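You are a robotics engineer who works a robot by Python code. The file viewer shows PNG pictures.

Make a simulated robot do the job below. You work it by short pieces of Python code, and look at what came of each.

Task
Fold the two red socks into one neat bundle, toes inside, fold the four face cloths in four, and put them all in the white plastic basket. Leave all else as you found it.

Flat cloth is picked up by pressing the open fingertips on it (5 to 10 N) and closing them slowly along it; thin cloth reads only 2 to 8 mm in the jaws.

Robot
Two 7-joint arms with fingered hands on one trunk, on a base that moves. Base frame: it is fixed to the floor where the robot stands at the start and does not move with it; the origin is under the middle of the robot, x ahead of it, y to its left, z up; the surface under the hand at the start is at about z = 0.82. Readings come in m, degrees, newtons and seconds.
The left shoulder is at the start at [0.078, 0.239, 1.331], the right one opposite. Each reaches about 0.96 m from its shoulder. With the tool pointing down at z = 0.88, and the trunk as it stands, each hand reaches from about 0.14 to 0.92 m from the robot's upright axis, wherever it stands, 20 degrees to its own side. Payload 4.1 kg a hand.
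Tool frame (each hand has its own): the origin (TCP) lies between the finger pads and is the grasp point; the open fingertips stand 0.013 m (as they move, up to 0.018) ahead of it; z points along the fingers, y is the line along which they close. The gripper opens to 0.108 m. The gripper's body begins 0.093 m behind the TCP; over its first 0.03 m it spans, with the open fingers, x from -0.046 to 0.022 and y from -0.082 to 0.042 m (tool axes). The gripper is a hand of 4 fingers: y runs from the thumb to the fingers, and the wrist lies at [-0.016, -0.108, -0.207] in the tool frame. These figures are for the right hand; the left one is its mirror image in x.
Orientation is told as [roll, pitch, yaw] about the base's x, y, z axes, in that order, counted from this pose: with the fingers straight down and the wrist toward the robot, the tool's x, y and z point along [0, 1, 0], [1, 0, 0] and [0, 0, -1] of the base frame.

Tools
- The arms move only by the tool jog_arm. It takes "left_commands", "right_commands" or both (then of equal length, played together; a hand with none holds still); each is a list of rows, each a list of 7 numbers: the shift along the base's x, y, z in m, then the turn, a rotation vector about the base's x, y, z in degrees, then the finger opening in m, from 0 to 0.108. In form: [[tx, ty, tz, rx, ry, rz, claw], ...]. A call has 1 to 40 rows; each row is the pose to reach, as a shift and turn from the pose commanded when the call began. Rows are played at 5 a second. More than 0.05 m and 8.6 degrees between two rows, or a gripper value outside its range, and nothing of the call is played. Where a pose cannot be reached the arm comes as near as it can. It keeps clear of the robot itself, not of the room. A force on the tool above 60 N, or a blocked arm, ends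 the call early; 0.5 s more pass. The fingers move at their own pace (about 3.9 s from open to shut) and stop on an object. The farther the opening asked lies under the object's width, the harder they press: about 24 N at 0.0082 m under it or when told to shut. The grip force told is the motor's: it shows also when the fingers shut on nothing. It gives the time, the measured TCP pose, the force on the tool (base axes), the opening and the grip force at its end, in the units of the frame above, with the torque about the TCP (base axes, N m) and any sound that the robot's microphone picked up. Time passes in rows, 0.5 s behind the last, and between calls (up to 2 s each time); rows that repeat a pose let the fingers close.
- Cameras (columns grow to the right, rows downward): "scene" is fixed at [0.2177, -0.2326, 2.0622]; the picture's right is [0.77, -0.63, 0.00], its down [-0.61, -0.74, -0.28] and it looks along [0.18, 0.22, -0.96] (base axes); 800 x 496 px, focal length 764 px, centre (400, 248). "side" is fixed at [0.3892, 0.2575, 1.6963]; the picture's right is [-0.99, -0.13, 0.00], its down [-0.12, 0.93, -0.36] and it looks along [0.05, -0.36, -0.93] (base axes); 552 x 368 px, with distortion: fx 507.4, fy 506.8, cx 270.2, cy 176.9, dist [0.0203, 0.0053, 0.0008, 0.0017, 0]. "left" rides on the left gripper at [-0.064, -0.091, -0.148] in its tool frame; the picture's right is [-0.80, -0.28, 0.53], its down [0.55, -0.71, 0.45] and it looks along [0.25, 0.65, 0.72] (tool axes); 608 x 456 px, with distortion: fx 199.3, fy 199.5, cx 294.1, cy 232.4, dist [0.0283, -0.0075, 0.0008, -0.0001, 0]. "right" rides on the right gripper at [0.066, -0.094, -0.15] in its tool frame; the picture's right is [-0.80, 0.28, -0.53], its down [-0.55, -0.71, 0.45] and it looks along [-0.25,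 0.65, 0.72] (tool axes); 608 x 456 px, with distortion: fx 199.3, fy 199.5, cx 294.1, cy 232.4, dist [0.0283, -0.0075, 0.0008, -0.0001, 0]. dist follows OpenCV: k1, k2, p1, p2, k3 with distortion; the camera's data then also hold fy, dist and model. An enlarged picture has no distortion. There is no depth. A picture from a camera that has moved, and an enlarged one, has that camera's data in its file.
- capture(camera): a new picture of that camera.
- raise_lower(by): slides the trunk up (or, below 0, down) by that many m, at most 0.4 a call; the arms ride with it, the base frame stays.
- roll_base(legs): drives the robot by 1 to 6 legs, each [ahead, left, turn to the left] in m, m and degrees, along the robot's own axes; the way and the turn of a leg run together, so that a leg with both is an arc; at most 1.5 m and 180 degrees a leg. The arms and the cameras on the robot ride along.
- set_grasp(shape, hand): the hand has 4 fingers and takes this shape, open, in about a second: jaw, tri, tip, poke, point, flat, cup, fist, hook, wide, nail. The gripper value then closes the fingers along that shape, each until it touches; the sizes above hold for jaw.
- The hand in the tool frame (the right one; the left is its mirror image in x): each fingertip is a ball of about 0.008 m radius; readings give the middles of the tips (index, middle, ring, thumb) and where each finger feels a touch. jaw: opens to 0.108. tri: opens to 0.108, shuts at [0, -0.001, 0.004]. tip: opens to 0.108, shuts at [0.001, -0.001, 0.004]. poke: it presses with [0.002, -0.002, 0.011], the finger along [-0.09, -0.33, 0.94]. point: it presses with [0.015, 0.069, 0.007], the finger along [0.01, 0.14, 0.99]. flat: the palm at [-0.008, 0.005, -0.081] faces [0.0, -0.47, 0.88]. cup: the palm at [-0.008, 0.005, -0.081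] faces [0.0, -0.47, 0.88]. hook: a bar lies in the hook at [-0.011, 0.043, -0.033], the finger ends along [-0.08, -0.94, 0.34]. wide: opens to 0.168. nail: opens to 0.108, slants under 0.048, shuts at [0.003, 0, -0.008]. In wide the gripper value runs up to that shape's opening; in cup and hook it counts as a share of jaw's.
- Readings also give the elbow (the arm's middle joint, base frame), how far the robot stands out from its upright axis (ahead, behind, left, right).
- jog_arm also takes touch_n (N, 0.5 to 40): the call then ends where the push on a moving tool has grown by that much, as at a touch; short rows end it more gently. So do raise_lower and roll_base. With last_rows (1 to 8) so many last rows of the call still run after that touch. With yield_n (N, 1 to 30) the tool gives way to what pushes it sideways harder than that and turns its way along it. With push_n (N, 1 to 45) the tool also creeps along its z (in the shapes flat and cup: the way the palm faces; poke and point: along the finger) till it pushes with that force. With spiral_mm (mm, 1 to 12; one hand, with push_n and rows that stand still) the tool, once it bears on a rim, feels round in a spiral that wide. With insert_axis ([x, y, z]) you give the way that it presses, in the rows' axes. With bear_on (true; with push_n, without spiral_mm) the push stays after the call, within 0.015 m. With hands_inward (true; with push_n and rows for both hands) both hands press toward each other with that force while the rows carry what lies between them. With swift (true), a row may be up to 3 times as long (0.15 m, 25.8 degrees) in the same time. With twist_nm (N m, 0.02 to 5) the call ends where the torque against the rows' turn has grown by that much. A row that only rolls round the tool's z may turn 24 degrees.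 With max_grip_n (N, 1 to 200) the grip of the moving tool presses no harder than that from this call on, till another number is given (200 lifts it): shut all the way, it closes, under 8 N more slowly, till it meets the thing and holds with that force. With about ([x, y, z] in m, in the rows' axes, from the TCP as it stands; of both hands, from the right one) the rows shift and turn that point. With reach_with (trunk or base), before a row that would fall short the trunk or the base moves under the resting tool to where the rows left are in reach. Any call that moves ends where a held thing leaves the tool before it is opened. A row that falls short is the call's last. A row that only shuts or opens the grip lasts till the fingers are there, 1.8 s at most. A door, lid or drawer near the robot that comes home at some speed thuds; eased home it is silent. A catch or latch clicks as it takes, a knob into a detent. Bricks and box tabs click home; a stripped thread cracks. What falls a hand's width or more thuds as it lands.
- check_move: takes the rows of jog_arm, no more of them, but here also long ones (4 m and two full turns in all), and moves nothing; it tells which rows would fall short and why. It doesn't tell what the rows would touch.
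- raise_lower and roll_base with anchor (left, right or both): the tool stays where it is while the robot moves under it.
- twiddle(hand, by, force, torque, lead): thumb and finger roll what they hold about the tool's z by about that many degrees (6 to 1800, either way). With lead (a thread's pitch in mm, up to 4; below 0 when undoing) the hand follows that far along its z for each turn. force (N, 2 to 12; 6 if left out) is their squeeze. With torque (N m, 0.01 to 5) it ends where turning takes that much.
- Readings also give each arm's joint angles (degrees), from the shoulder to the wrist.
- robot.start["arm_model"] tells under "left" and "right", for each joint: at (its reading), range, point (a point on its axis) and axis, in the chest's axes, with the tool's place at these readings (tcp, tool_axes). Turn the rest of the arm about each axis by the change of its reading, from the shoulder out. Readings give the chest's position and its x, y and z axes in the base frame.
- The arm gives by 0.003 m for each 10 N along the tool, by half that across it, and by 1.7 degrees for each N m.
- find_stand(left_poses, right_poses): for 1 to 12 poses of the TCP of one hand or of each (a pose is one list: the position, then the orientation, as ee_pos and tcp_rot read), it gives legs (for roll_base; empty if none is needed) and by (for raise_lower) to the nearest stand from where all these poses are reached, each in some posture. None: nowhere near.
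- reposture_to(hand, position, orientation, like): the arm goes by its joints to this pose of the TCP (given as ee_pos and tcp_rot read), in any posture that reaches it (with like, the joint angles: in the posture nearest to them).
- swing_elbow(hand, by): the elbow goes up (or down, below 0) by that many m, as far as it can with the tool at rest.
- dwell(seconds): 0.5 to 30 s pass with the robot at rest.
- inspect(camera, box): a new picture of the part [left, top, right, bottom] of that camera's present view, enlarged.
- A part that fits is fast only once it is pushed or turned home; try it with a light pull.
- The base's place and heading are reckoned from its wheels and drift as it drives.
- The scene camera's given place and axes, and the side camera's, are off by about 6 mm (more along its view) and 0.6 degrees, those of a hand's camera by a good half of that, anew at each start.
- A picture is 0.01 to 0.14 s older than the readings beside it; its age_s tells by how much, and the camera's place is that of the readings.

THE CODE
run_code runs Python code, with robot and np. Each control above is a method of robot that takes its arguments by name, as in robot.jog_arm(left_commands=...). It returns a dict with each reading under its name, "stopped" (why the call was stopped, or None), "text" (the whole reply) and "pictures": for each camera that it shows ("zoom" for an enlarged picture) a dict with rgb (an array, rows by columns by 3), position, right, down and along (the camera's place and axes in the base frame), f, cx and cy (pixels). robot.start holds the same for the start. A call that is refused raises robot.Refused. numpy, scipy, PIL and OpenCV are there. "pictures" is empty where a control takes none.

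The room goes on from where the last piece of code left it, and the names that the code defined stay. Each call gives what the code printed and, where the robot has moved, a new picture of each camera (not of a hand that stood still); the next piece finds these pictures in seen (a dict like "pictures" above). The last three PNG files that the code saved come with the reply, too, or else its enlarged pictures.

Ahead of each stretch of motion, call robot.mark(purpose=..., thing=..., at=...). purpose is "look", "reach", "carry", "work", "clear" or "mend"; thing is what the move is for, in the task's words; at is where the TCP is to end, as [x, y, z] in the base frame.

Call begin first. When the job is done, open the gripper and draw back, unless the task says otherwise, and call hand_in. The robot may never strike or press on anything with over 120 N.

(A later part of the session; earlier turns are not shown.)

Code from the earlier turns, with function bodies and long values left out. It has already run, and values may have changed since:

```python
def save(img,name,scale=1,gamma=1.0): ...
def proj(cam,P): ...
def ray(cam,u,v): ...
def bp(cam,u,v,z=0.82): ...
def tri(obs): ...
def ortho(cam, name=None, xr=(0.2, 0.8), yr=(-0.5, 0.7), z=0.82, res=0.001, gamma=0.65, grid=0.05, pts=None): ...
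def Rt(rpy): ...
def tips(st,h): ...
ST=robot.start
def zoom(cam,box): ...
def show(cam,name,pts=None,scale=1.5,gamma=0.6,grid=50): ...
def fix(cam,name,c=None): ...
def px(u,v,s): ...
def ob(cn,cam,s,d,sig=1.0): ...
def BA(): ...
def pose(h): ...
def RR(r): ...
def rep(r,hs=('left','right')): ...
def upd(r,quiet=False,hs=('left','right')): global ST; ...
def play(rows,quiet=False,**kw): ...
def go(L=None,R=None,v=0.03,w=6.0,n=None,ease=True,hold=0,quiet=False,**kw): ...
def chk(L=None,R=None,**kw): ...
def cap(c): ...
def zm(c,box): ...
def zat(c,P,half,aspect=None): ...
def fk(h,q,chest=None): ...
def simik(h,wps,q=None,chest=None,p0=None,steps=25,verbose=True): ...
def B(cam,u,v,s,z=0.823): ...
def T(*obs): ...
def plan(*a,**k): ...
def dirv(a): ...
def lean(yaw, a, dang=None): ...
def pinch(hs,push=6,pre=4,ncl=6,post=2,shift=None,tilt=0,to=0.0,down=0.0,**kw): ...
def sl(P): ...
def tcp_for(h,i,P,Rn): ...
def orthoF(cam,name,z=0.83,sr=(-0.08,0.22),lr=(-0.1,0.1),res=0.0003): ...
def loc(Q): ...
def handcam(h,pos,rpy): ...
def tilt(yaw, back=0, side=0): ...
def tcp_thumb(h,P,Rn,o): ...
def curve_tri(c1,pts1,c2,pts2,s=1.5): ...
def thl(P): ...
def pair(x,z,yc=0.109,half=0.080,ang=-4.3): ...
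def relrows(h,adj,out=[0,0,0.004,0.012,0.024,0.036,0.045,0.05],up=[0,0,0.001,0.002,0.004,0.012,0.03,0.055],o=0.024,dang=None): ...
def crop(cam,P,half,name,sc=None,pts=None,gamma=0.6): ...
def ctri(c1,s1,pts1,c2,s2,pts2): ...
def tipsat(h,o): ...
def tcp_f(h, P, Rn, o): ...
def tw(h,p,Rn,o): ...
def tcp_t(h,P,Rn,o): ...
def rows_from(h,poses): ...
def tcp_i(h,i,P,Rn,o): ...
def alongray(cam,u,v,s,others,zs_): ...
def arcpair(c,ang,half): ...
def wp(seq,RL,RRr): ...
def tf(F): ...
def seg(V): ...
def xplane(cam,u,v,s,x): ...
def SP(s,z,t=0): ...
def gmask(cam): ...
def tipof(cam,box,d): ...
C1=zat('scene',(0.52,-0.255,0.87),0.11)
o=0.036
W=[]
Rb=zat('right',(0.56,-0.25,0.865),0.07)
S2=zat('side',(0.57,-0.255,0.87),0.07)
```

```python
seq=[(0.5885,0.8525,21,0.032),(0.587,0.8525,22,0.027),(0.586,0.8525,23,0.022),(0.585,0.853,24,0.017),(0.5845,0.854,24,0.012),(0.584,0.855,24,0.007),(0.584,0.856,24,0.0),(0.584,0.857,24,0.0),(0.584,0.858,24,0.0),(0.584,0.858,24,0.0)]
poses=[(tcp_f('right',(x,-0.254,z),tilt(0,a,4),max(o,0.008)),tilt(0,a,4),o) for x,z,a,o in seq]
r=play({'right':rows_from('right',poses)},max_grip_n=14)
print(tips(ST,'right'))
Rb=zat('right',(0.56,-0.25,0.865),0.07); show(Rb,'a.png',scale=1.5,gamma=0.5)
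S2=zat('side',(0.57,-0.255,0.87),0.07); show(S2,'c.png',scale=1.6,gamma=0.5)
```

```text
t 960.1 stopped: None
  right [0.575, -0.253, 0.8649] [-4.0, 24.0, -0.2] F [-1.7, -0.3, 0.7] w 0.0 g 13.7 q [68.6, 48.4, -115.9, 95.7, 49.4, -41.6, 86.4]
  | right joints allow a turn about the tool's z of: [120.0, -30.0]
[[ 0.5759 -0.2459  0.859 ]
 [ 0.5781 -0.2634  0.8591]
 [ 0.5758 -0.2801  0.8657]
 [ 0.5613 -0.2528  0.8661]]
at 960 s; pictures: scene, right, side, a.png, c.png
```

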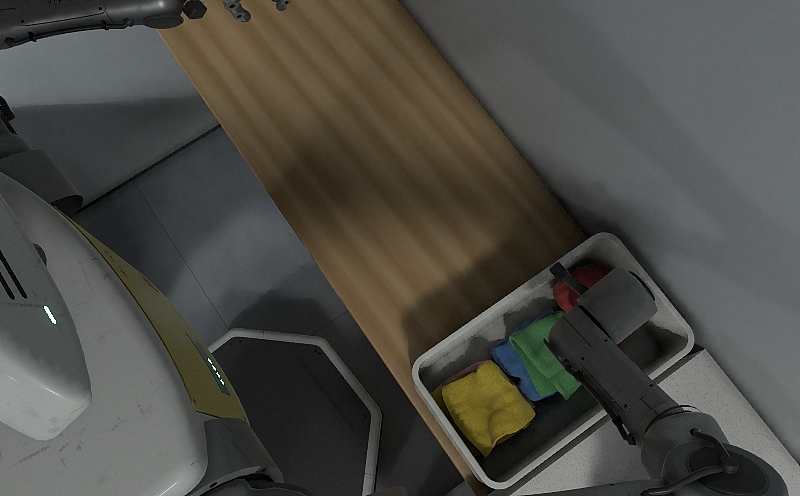

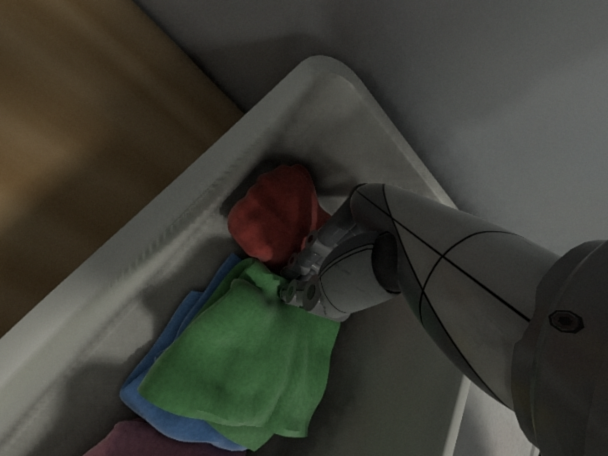

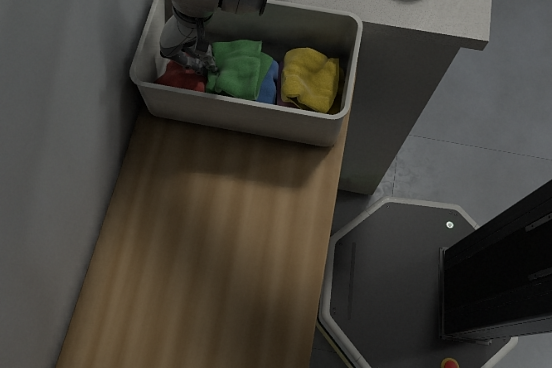

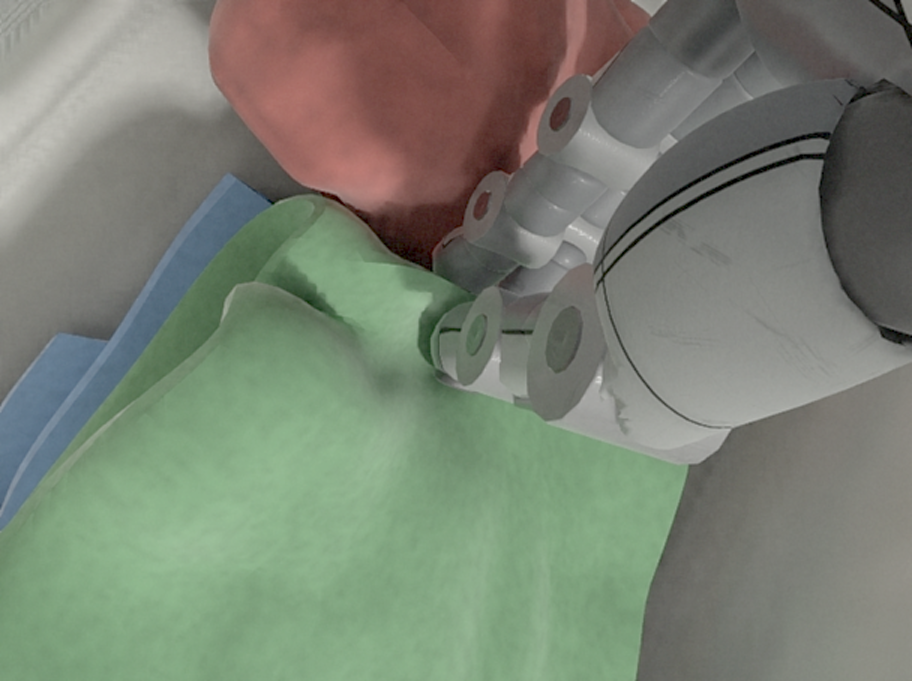

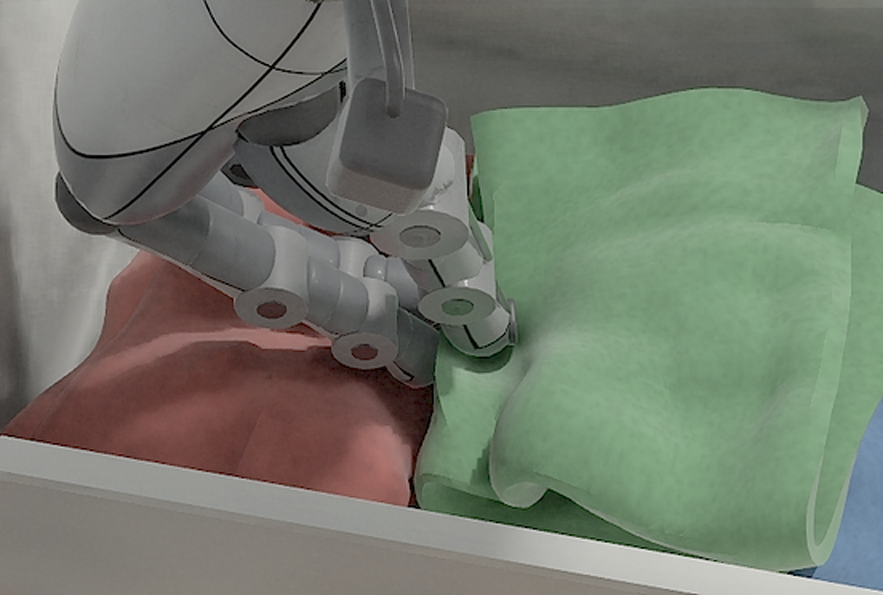

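```python
robot.mark(purpose='mend',thing='green face cloth',at=[0.556,-0.252,0.885])
seq=[(0.5835,0.861,24,0.006),(0.584,0.866,24,0.012),(0.585,0.872,23,0.018),(0.586,0.876,22,0.024),(0.586,0.878,20,0.030),(0.586,0.878,19,0.036),(0.586,0.878,18,0.041),(0.586,0.877,17,0.045),(0.586,0.877,17,0.045)]
poses=[(tcp_f('right',(x,-0.253,z),tilt(0,a,4),max(o,0.008)),tilt(0,a,4),o) for x,z,a,o in seq]
r=play({'right':rows_from('right',poses)})
print(tips(ST,'right'))
Rb=zat('right',(0.55,-0.25,0.865),0.08); show(Rb,'a.png',scale=1.5,gamma=0.5)
S2=zat('side',(0.55,-0.255,0.87),0.08); show(S2,'c.png',scale=1.6,gamma=0.5)
C3=zat('scene',(0.53,-0.23,0.87),0.08); show(C3,'b.png',scale=1.2,gamma=0.5)
```

```text
t 962.6 stopped: None
  right [0.5578, -0.252, 0.8899] [-4.0, 17.0, -0.1] F [-2.6, -1.2, 0.7] w 0.0437 g 0.1 q [65.6, 54.1, -112.8, 105.2, 33.2, -47.5, 96.5]
  | right joints allow a turn about the tool's z of: [120.0, -140.0]
[[ 0.5859 -0.2429  0.8767]
 [ 0.586  -0.263   0.8784]
 [ 0.5863 -0.2803  0.8822]
 [ 0.5284 -0.2536  0.8961]]
at 963 s; pictures: scene, right, side, a.png, c.png, b.png
```

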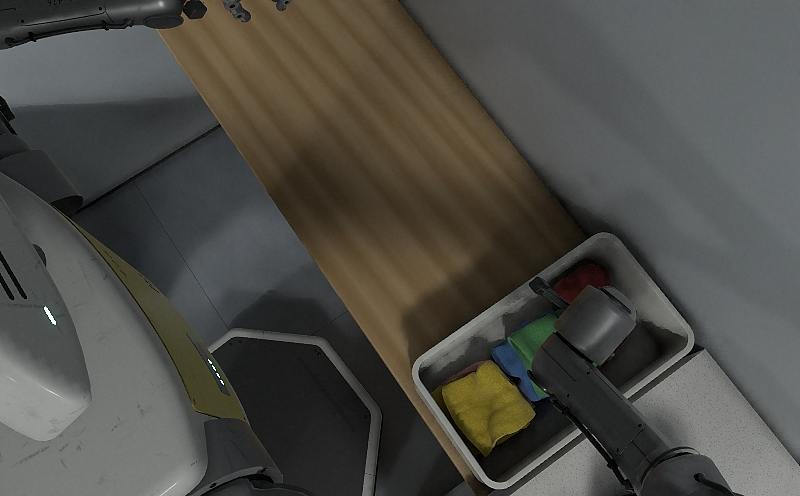

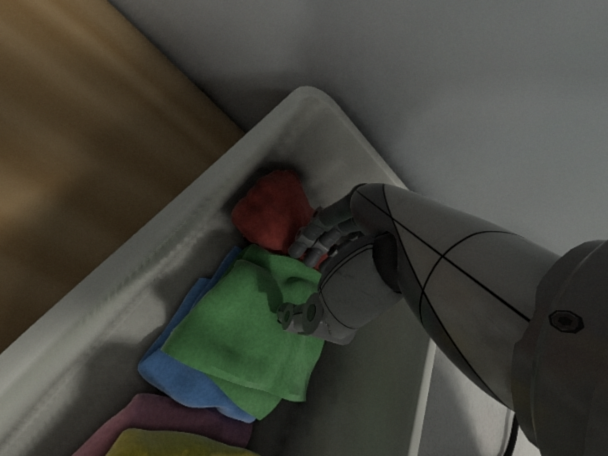

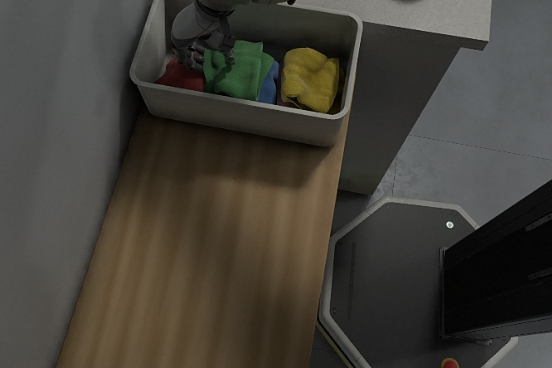

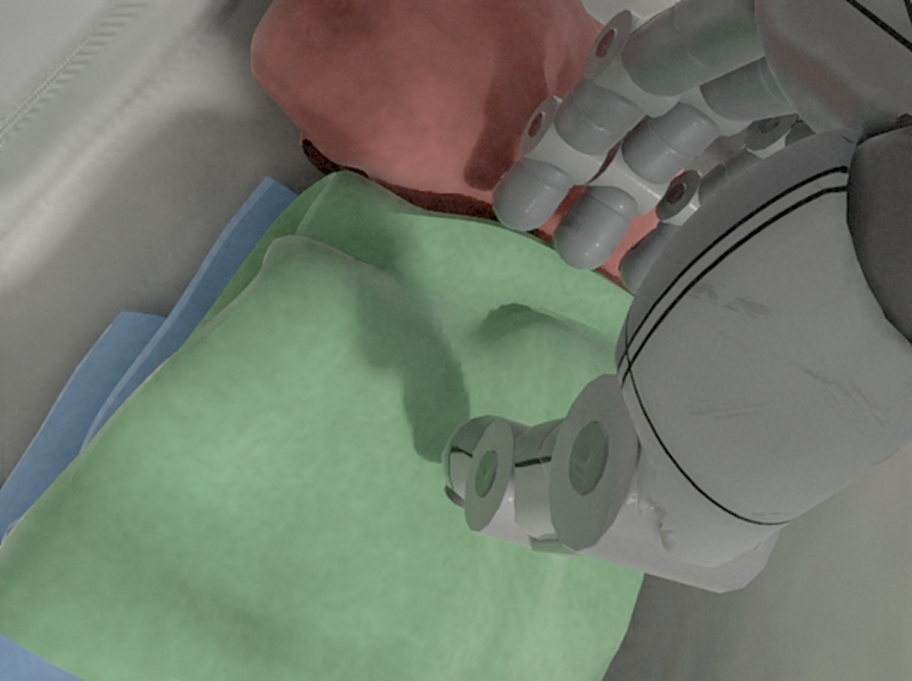

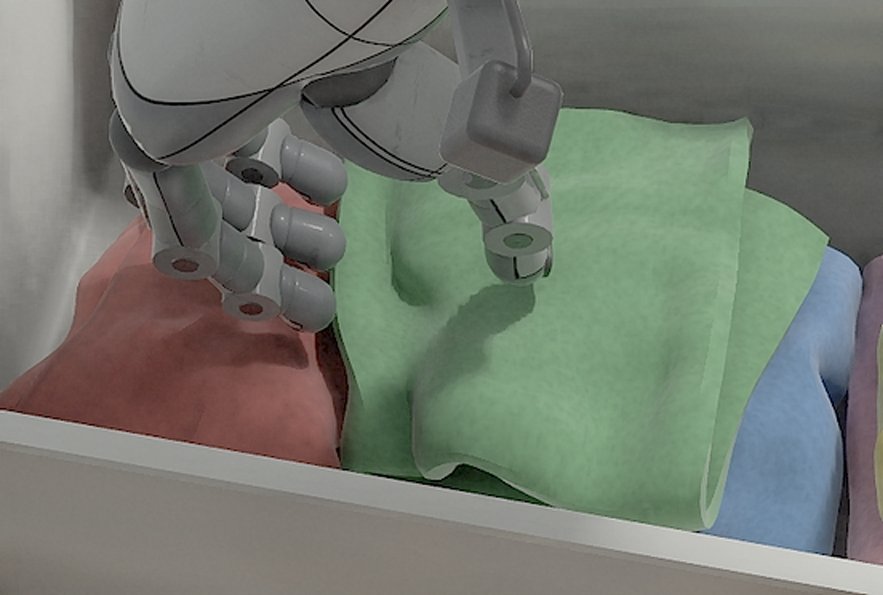

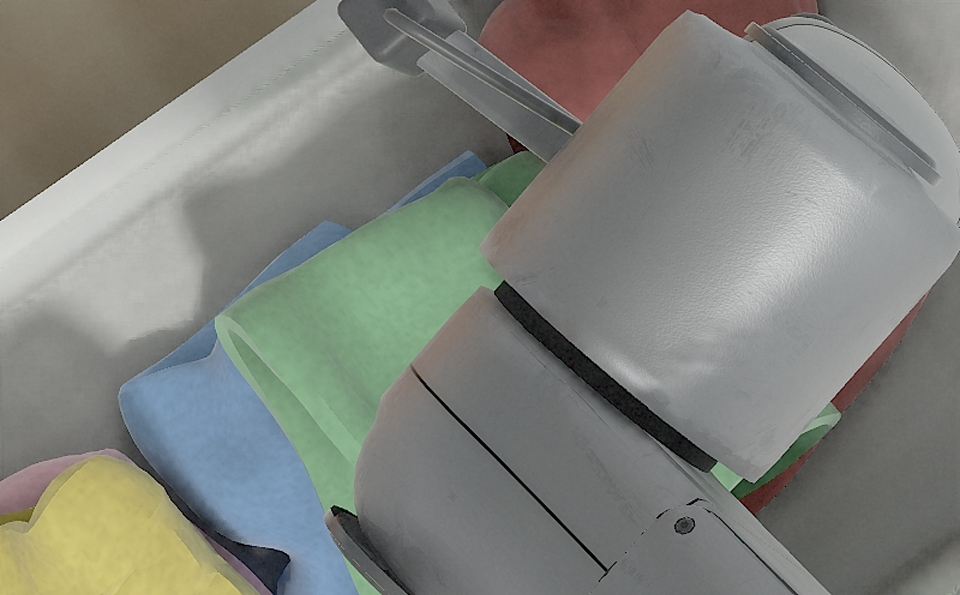

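```python
E=ctri(Rb,1.5,[(350,172),(390,192),(420,211),(490,220),(540,240),(600,272),(630,293)],S2,1.6,[(341,465),(343,430),(350,385),(340,340),(334,300),(334,260),(338,215),(345,160)])
print(T((Rb,265,178,1.5),(C3,470,151,1.2)), T((Rb,122,312,1.5),(C3,325,221,1.2)))
```

```text
(350, 172) [ 0.571 -0.209  0.86 ] 0.0
(390, 192) [ 0.571 -0.218  0.865] 0.0
(420, 211) [ 0.572 -0.227  0.864] 0.1
(490, 220) [ 0.576 -0.239  0.877] 0.0
(540, 240) [ 0.579 -0.253  0.876] 0.1
(600, 272) [ 0.581 -0.271  0.876] 0.0
(630, 293) [ 0.583 -0.284  0.872] 0.1
(array([ 0.5675, -0.1975,  0.8239]), np.float64(0.1)) (array([ 0.5218, -0.1872,  0.8273]), np.float64(0.8))
at 963 s; pictures: none, as the robot has not moved
```

```python
robot.mark(purpose='mend',thing='green face cloth',at=[0.555,-0.254,0.864])
seq=[(0.593,0.875,18,0.045),(0.596,0.866,19,0.045),(0.596,0.857,20,0.045),(0.594,0.852,21,0.045),(0.588,0.8515,22,0.040),(0.583,0.8515,23,0.035),(0.578,0.852,24,0.030),(0.573,0.8525,25,0.025),(0.573,0.8525,25,0.025)]
poses=[(tcp_f('right',(x,-0.255,z),tilt(0,a,3),max(o,0.008)),tilt(0,a,3),o) for x,z,a,o in seq]
r=play({'right':rows_from('right',poses)})
print(tips(ST,'right'))
Rb=zat('right',(0.555,-0.25,0.865),0.07); show(Rb,'a.png',scale=1.5,gamma=0.5)
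S2=zat('side',(0.56,-0.255,0.87),0.07); show(S2,'c.png',scale=1.6,gamma=0.5)
```

```text
t 964.9 stopped: None
  right [0.5563, -0.2551, 0.8647] [-3.1, 24.7, 0.2] F [-1.2, -0.5, 1.1] w 0.0213 g 2.8 q [67.6, 50.1, -115.8, 98.4, 47.3, -41.5, 87.9]
  | right joints allow a turn about the tool's z of: [130.0, -30.0]
[[ 0.5678 -0.2471  0.8554]
 [ 0.5723 -0.2661  0.8545]
 [ 0.5697 -0.2833  0.8589]
 [ 0.5462 -0.254   0.8683]]
at 967 s; pictures: scene, right, side, a.png, c.png
```

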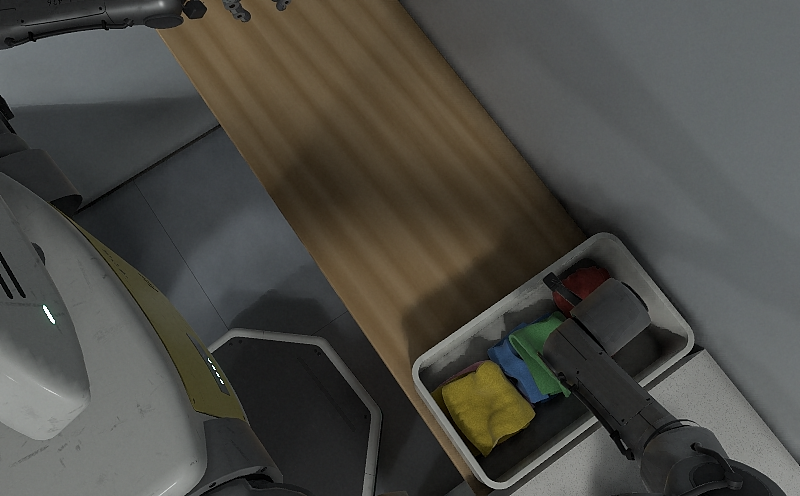

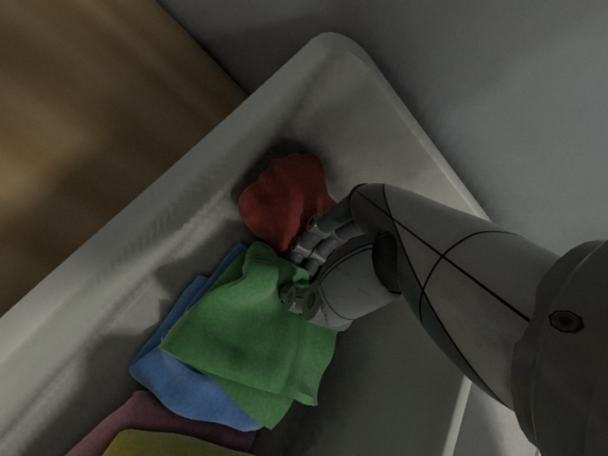

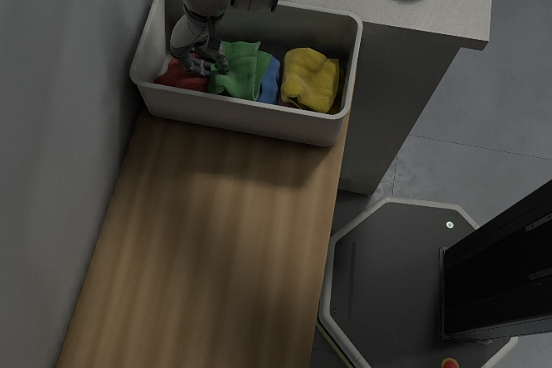

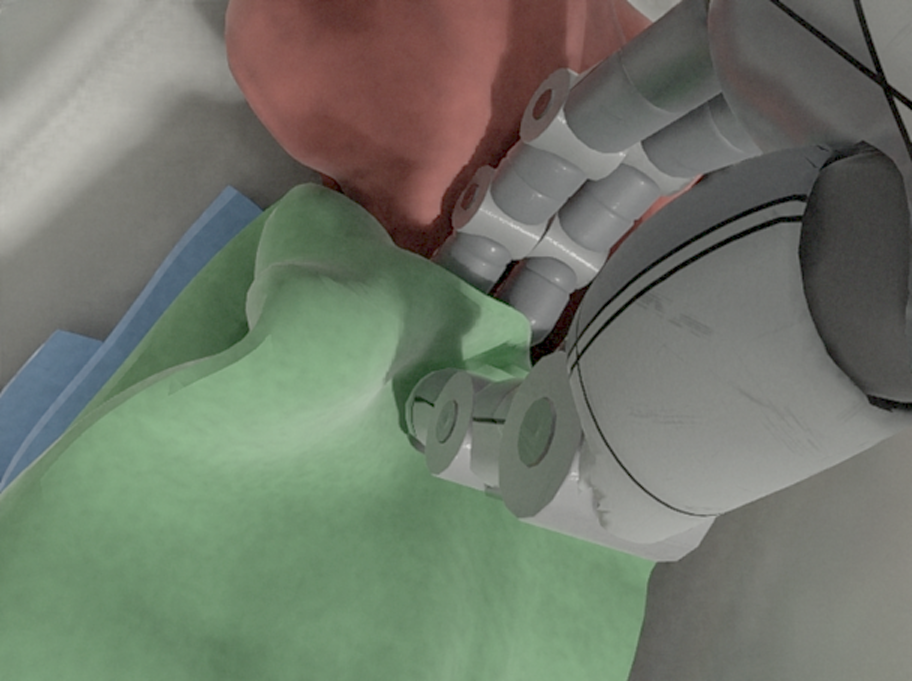

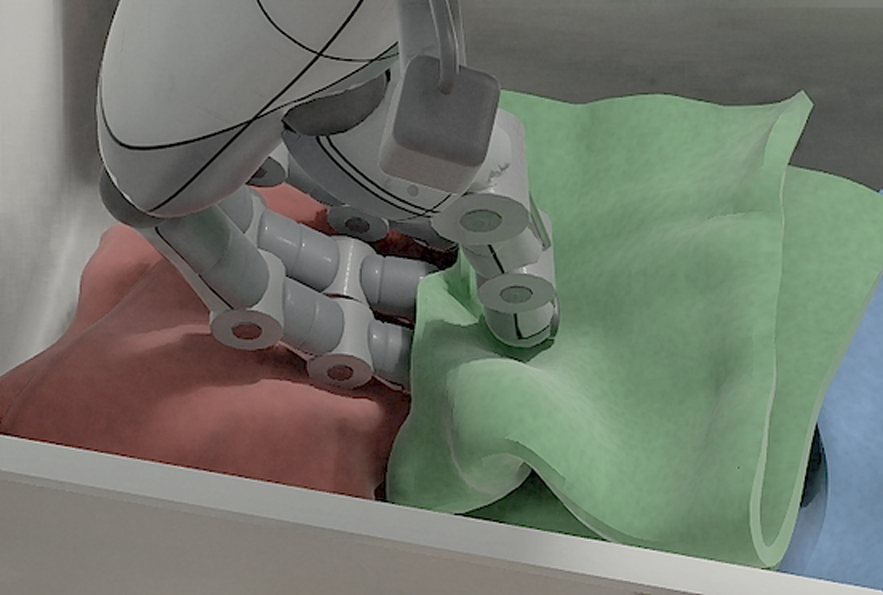

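```python
p,Rr=pose('right')
poses=[(p+d,Rr,o) for d,o in [(np.array([-0.002,0,0.0]),0.017),(np.array([-0.004,0,0.0]),0.011),(np.array([-0.006,0,0.001]),0.005),(np.array([-0.006,0,0.001]),0),(np.array([-0.006,0,0.001]),0),(np.array([-0.006,0,0.002]),0),(np.array([-0.006,0,0.004]),0),(np.array([-0.007,0,0.010]),0),(np.array([-0.009,0,0.018]),0),(np.array([-0.012,0,0.028]),0)]]
r=play({'right':rows_from('right',poses)},max_grip_n=14)
print(tips(ST,'right'))
Rb=zat('right',(0.54,-0.25,0.875),0.085); show(Rb,'a.png',scale=1.5,gamma=0.5)
S2=zat('side',(0.54,-0.255,0.88),0.085); show(S2,'c.png',scale=1.6,gamma=0.5)
```

```text
t 969.3 stopped: None
  right [0.5435, -0.2541, 0.8924] [-2.7, 25.1, 0.3] F [-2.5, -1.5, 1.7] w 0.0101 g 13.5 q [69.4, 53.4, -115.2, 104.4, 47.4, -44.0, 88.5]
  | right joints allow a turn about the tool's z of: [150.0, -30.0]
[[ 0.5532 -0.2463  0.8848]
 [ 0.5538 -0.2639  0.8843]
 [ 0.5521 -0.2831  0.8882]
 [ 0.536  -0.2533  0.8932]]
at 969 s; pictures: scene, right, side, a.png, c.png
```

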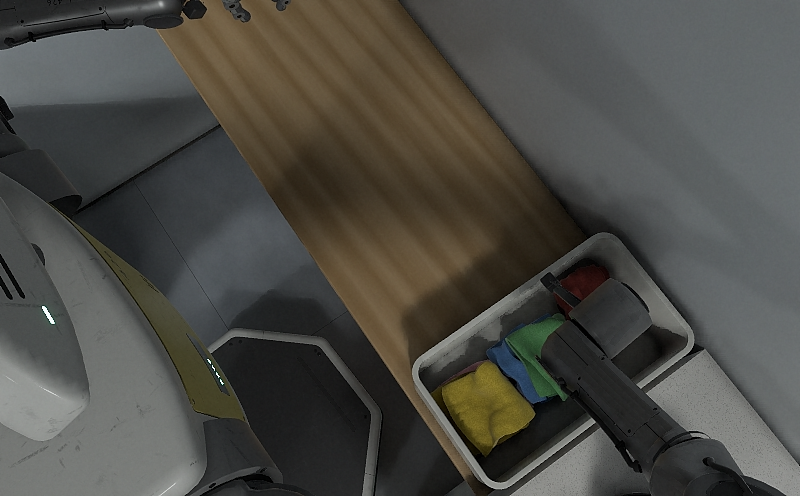

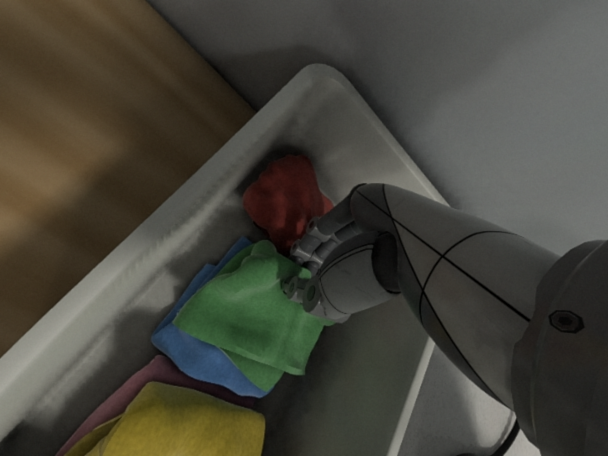

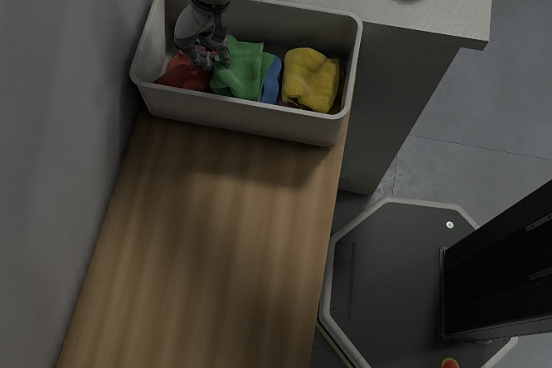

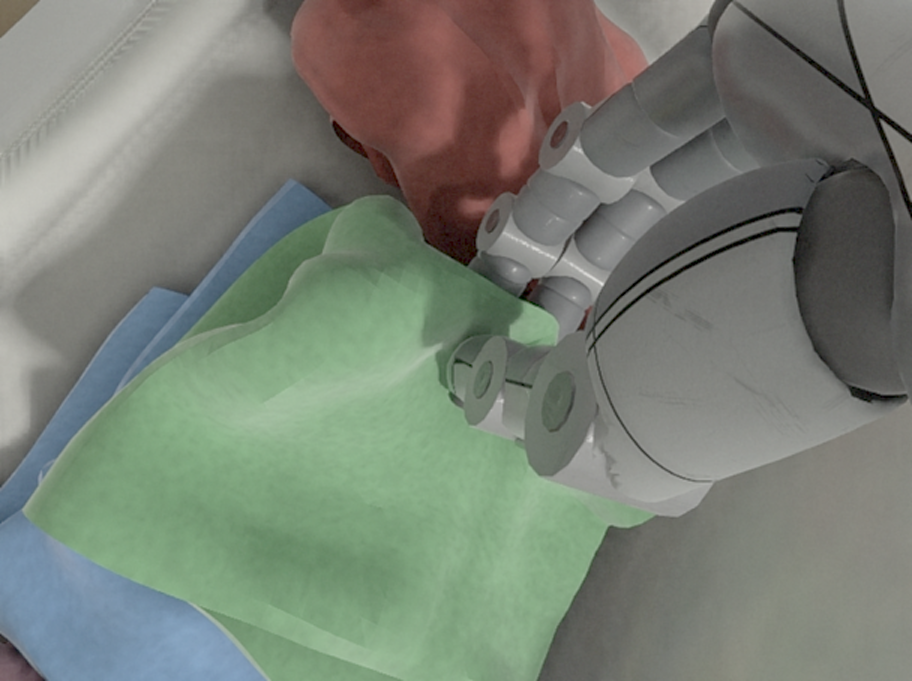

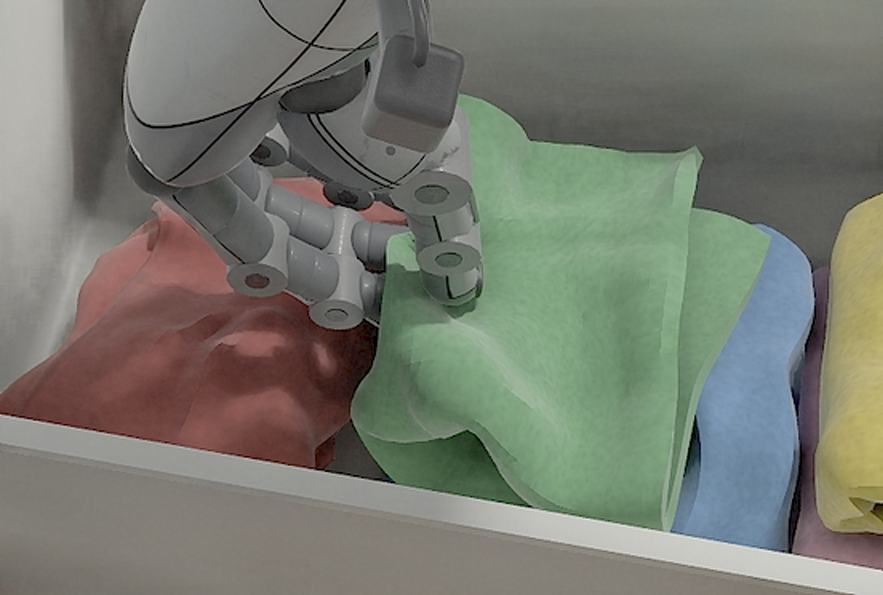

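```python
Rz=zat('right',(0.585,-0.235,0.865),0.06); show(Rz,'a.png',scale=1.5,gamma=0.4)
Sz=zat('side',(0.60,-0.25,0.865),0.065); show(Sz,'c.png',scale=1.6,gamma=0.4)
Cz=zat('scene',(0.61,-0.24,0.865),0.09); show(Cz,'b.png',scale=1.2,gamma=0.45)
print([k for k in ST.keys() if 'right' in k]); print({k:ST[k] for k in ST if 'touch' in k or 'feel' in k})
```

```text
['right_ee_pos', 'right_tcp_rot', 'right_force', 'right_ft_torque', 'right_width', 'right_finger_force', 'right_shape', 'right_fingertips', 'right_joint angles', 'right_elbow', "right joints allow a turn about the tool's z of", 'right_mean force', 'right hand out of reach, approached as far as the arm can', 'stopped in row 3 (right hand)']
{}
at 969 s; pictures: a.png, c.png, b.png
```

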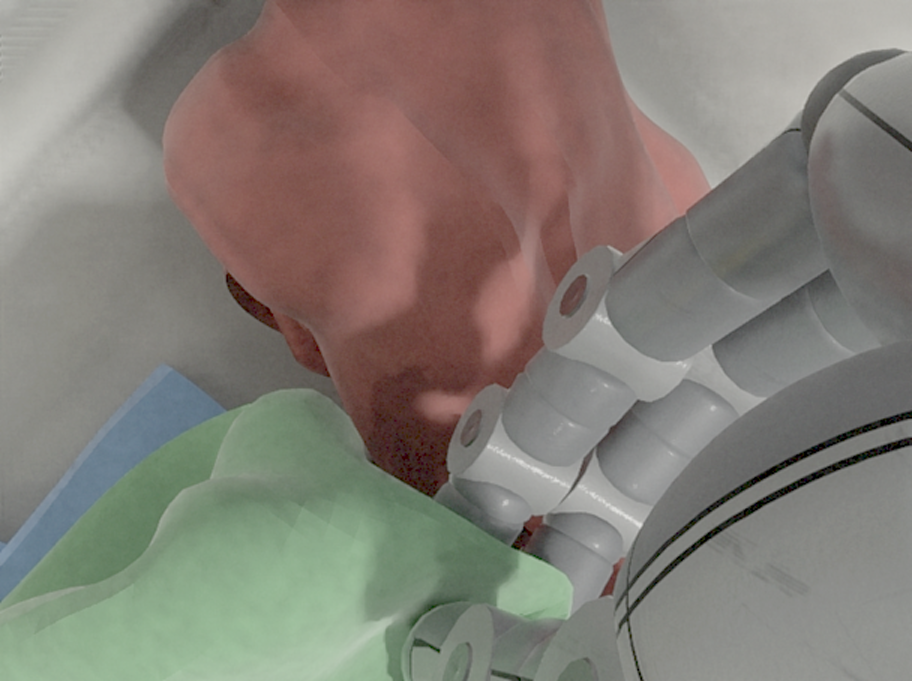

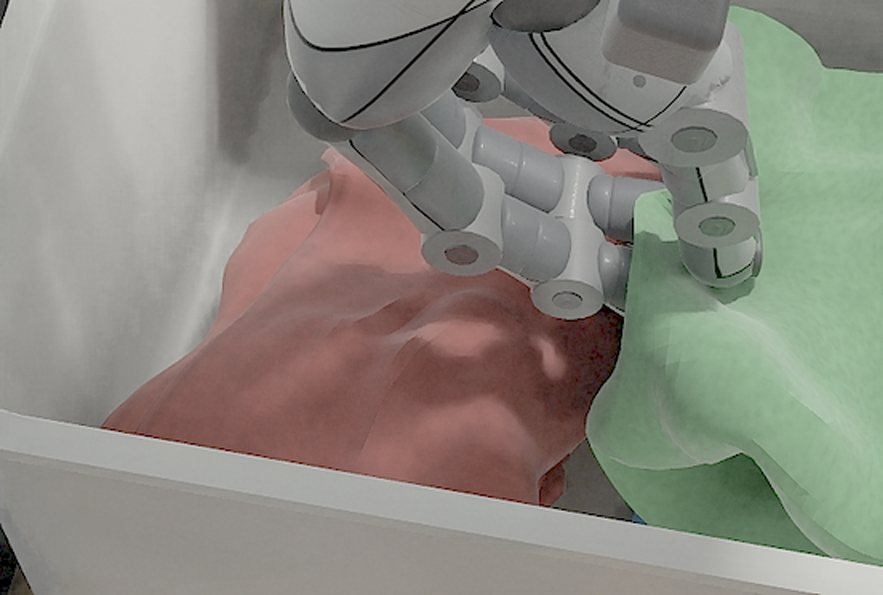

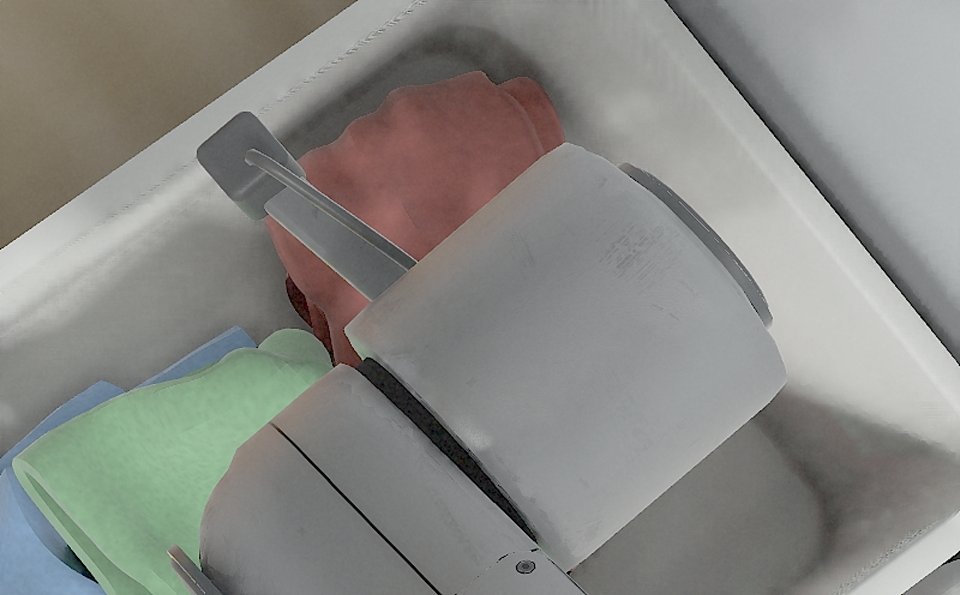

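```python
robot.mark(purpose='mend',thing='sock bundle',at=[0.548,-0.254,0.893])
p,Rr=pose('right')
poses=[(p+d,Rr,o) for d,o in [(np.array([0.002,0,0.0]),0.010),(np.array([0.001,0,0.001]),0.016),(np.array([-0.001,0,0.002]),0.021),(np.array([-0.001,0,0.002]),0.021),(np.array([-0.001,0,0.002]),0.021)]]
r=play({'right':rows_from('right',poses)})
print(tips(ST,'right'))
Rz=zat('right',(0.57,-0.24,0.87),0.07); show(Rz,'a.png',scale=1.5,gamma=0.4)
Sz=zat('side',(0.58,-0.25,0.87),0.075); show(Sz,'c.png',scale=1.6,gamma=0.4)
```

```text
t 970.5 stopped: None
  right [0.5429, -0.2545, 0.8946] [-2.8, 25.1, 0.3] F [-1.9, -0.7, 0.5] w 0.0185 g 0.1 q [69.5, 53.6, -115.2, 104.8, 47.5, -44.2, 88.4]
  | left_mean force: [-0.11, -0.8, 1.88]
  | right_mean force: [-1.92, -0.7, 0.64]
  | right joints allow a turn about the tool's z of: [150.0, -30.0]
[[ 0.5565 -0.2455  0.8812]
 [ 0.557  -0.2643  0.8821]
 [ 0.5606 -0.2827  0.8867]
 [ 0.524  -0.255   0.9007]]
at 971 s; pictures: scene, right, side, a.png, c.png
```

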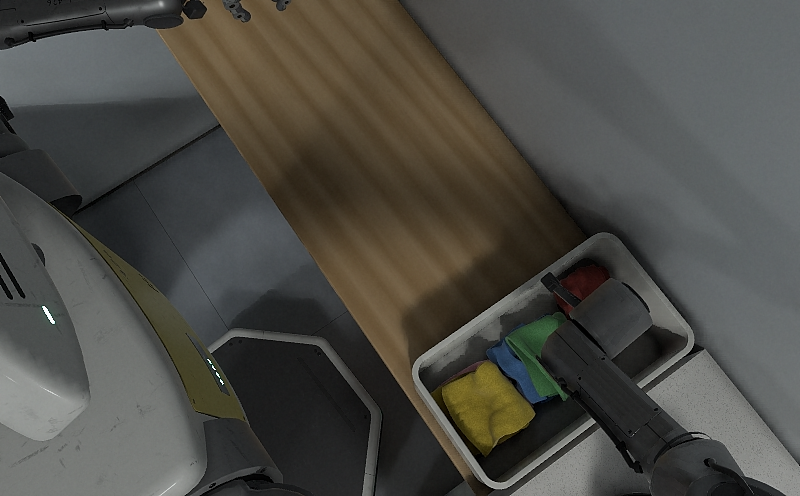

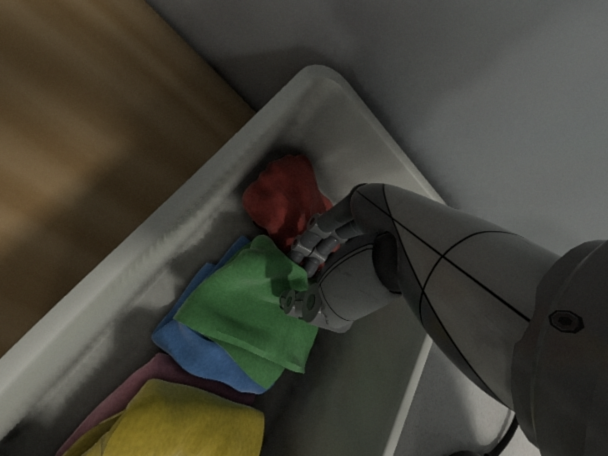

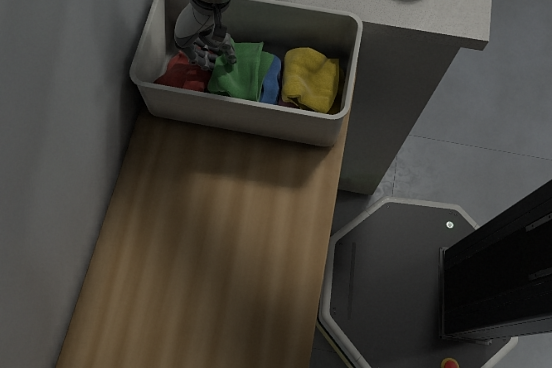

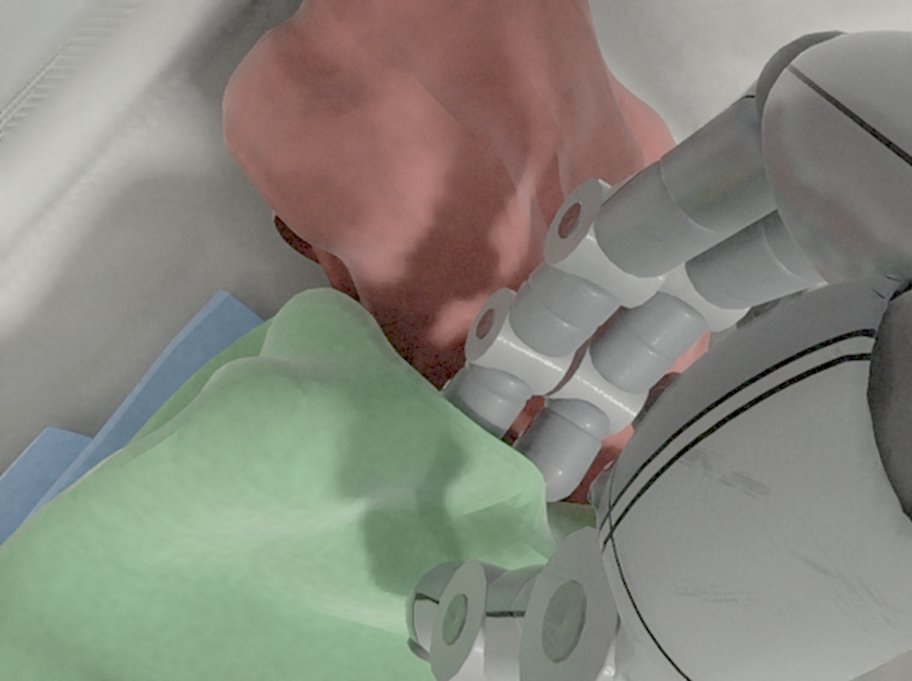

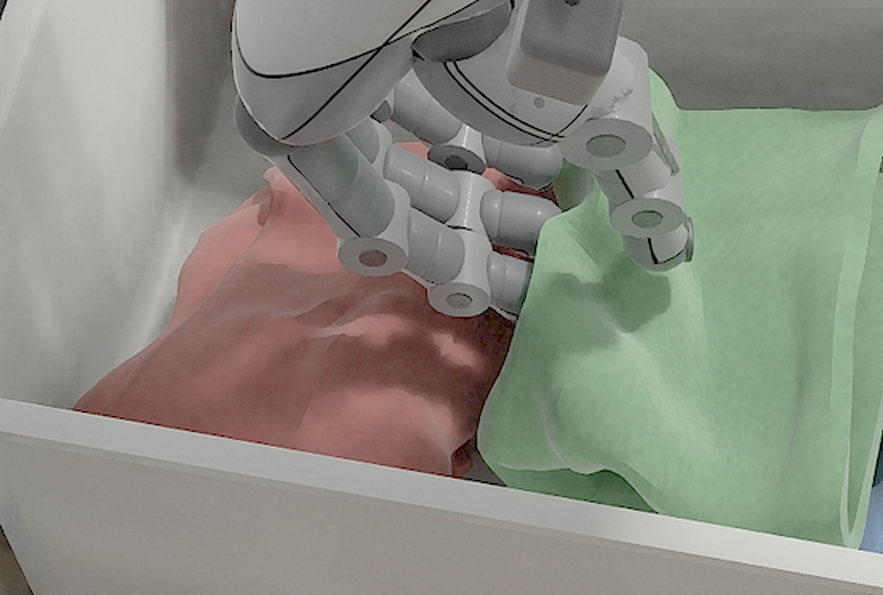

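```python
robot.mark(purpose='mend',thing='green face cloth',at=[0.53,-0.252,0.925])
p,Rr=pose('right')
poses=[(p+d,Rr,o) for d,o in [(np.array([-0.001,0,0.0]),0.014),(np.array([-0.002,0,0.0]),0.008),(np.array([-0.002,0,0.0]),0.0),(np.array([-0.002,0,0.0]),0.0),(np.array([-0.002,0,0.0]),0.0),(np.array([-0.002,0,0.003]),0),(np.array([-0.004,0,0.010]),0),(np.array([-0.007,0.001,0.02]),0),(np.array([-0.011,0.002,0.03]),0)]]
r=play({'right':rows_from('right',poses)},max_grip_n=14)
print(tips(ST,'right'))
Rz=zat('right',(0.56,-0.24,0.88),0.085); show(Rz,'a.png',scale=1.5,gamma=0.45)
Sz=zat('side',(0.57,-0.25,0.885),0.09); show(Sz,'c.png',scale=1.6,gamma=0.45)
```

```text
t 973.0 stopped: None
  right [0.531, -0.2522, 0.9248] [-2.8, 25.0, 0.3] F [-1.2, -2.0, -0.7] w 0.007 g 14.2 q [72.6, 56.6, -115.8, 110.9, 47.5, -46.5, 90.1]
  | right joints allow a turn about the tool's z of: [150.0, -30.0]
[[ 0.5393 -0.2432  0.9166]
 [ 0.5396 -0.2625  0.9169]
 [ 0.5377 -0.2797  0.922 ]
 [ 0.5235 -0.2517  0.9256]]
at 973 s; pictures: scene, right, side, a.png, c.png
```

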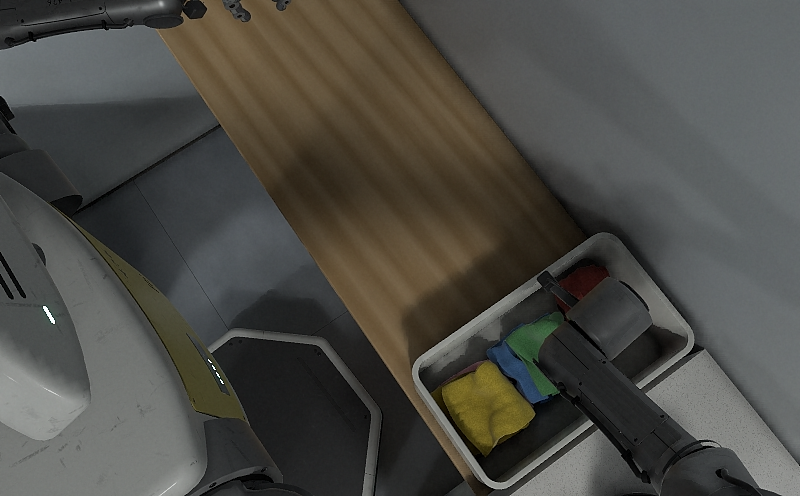

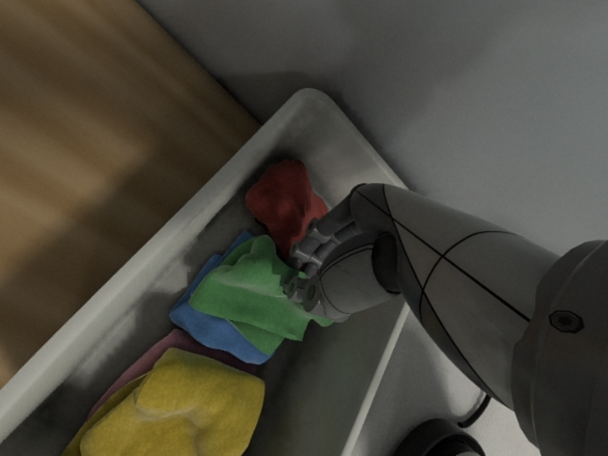

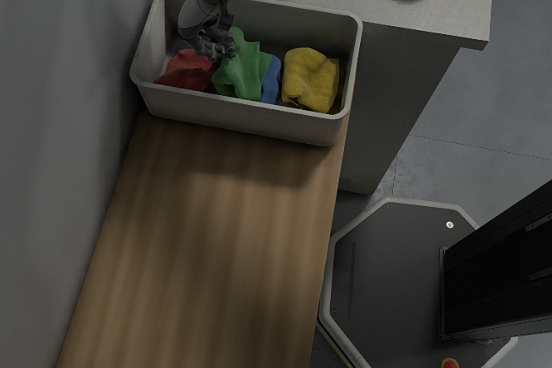

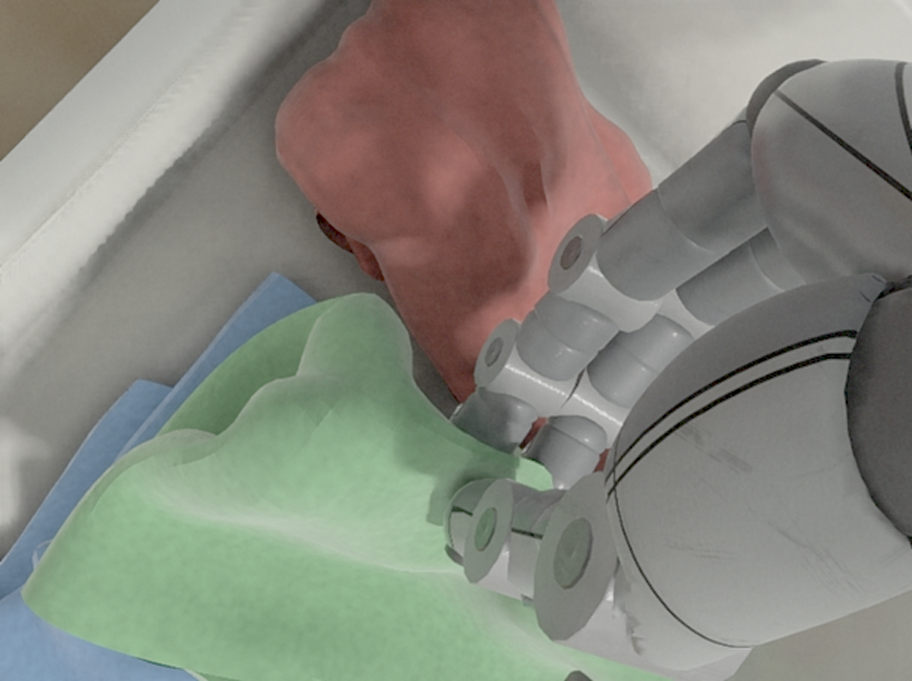

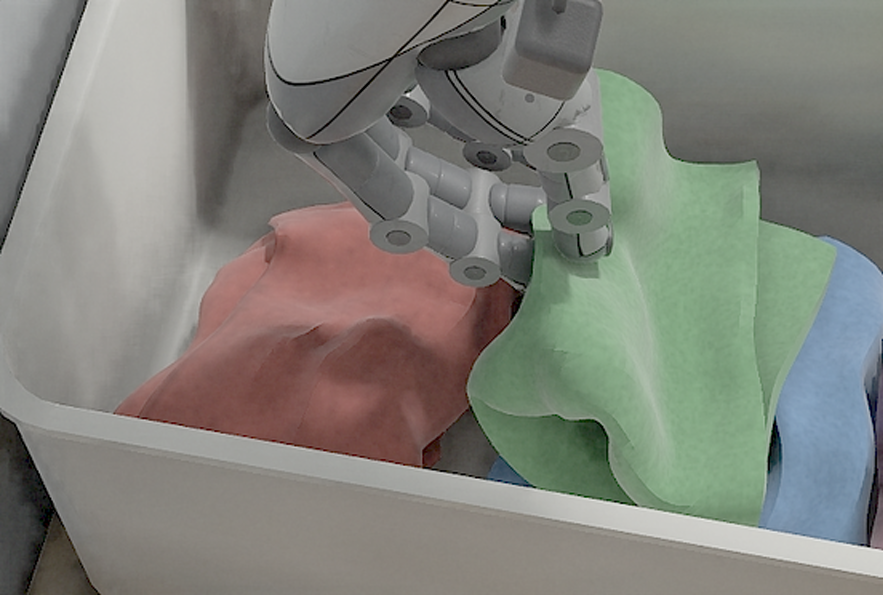

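```python
robot.mark(purpose='mend',thing='green face cloth',at=[0.485,-0.25,1.02])
W=[((0.51,-0.252,0.955),tilt(0,22,2),0),((0.49,-0.251,0.985),tilt(0,18,1),0),((0.485,-0.25,1.02),tilt(0,14,0),0)]
r=go(R=W,v=0.009,w=3,hold=2)
print(tips(ST,'right'))
P=pose('right')[0]+[0,0,-0.06]
Rb=zat('right',P,0.11); show(Rb,'a.png',scale=1.5,gamma=0.5)
S2=zat('side',P+[0.03,0,-0.03],0.15); show(S2,'c.png',scale=1.6,gamma=0.5)
C3=zat('scene',(0.53,-0.25,0.9),0.16); show(C3,'b.png',scale=1.2,gamma=0.5)
```

```text
t 976.9 stopped: None
  right [0.4856, -0.2511, 1.0193] [-0.1, 14.2, 0.0] F [-0.4, -0.3, -0.8] w 0.007 g 13.5 q [73.2, 71.0, -112.9, 133.0, 29.7, -56.4, 102.3]
  | left_mean force: [0.63, 0.72, 1.33]
  | right_mean force: [-0.57, -0.3, -0.93]
  | right joints allow a turn about the tool's z of: [90.0, -60.0]
[[ 0.4954 -0.242   1.0132]
 [ 0.4954 -0.2613  1.0127]
 [ 0.4917 -0.2784  1.0168]
 [ 0.4781 -0.2504  1.0187]]
at 977 s; pictures: scene, right, side, a.png, c.png, b.png
```

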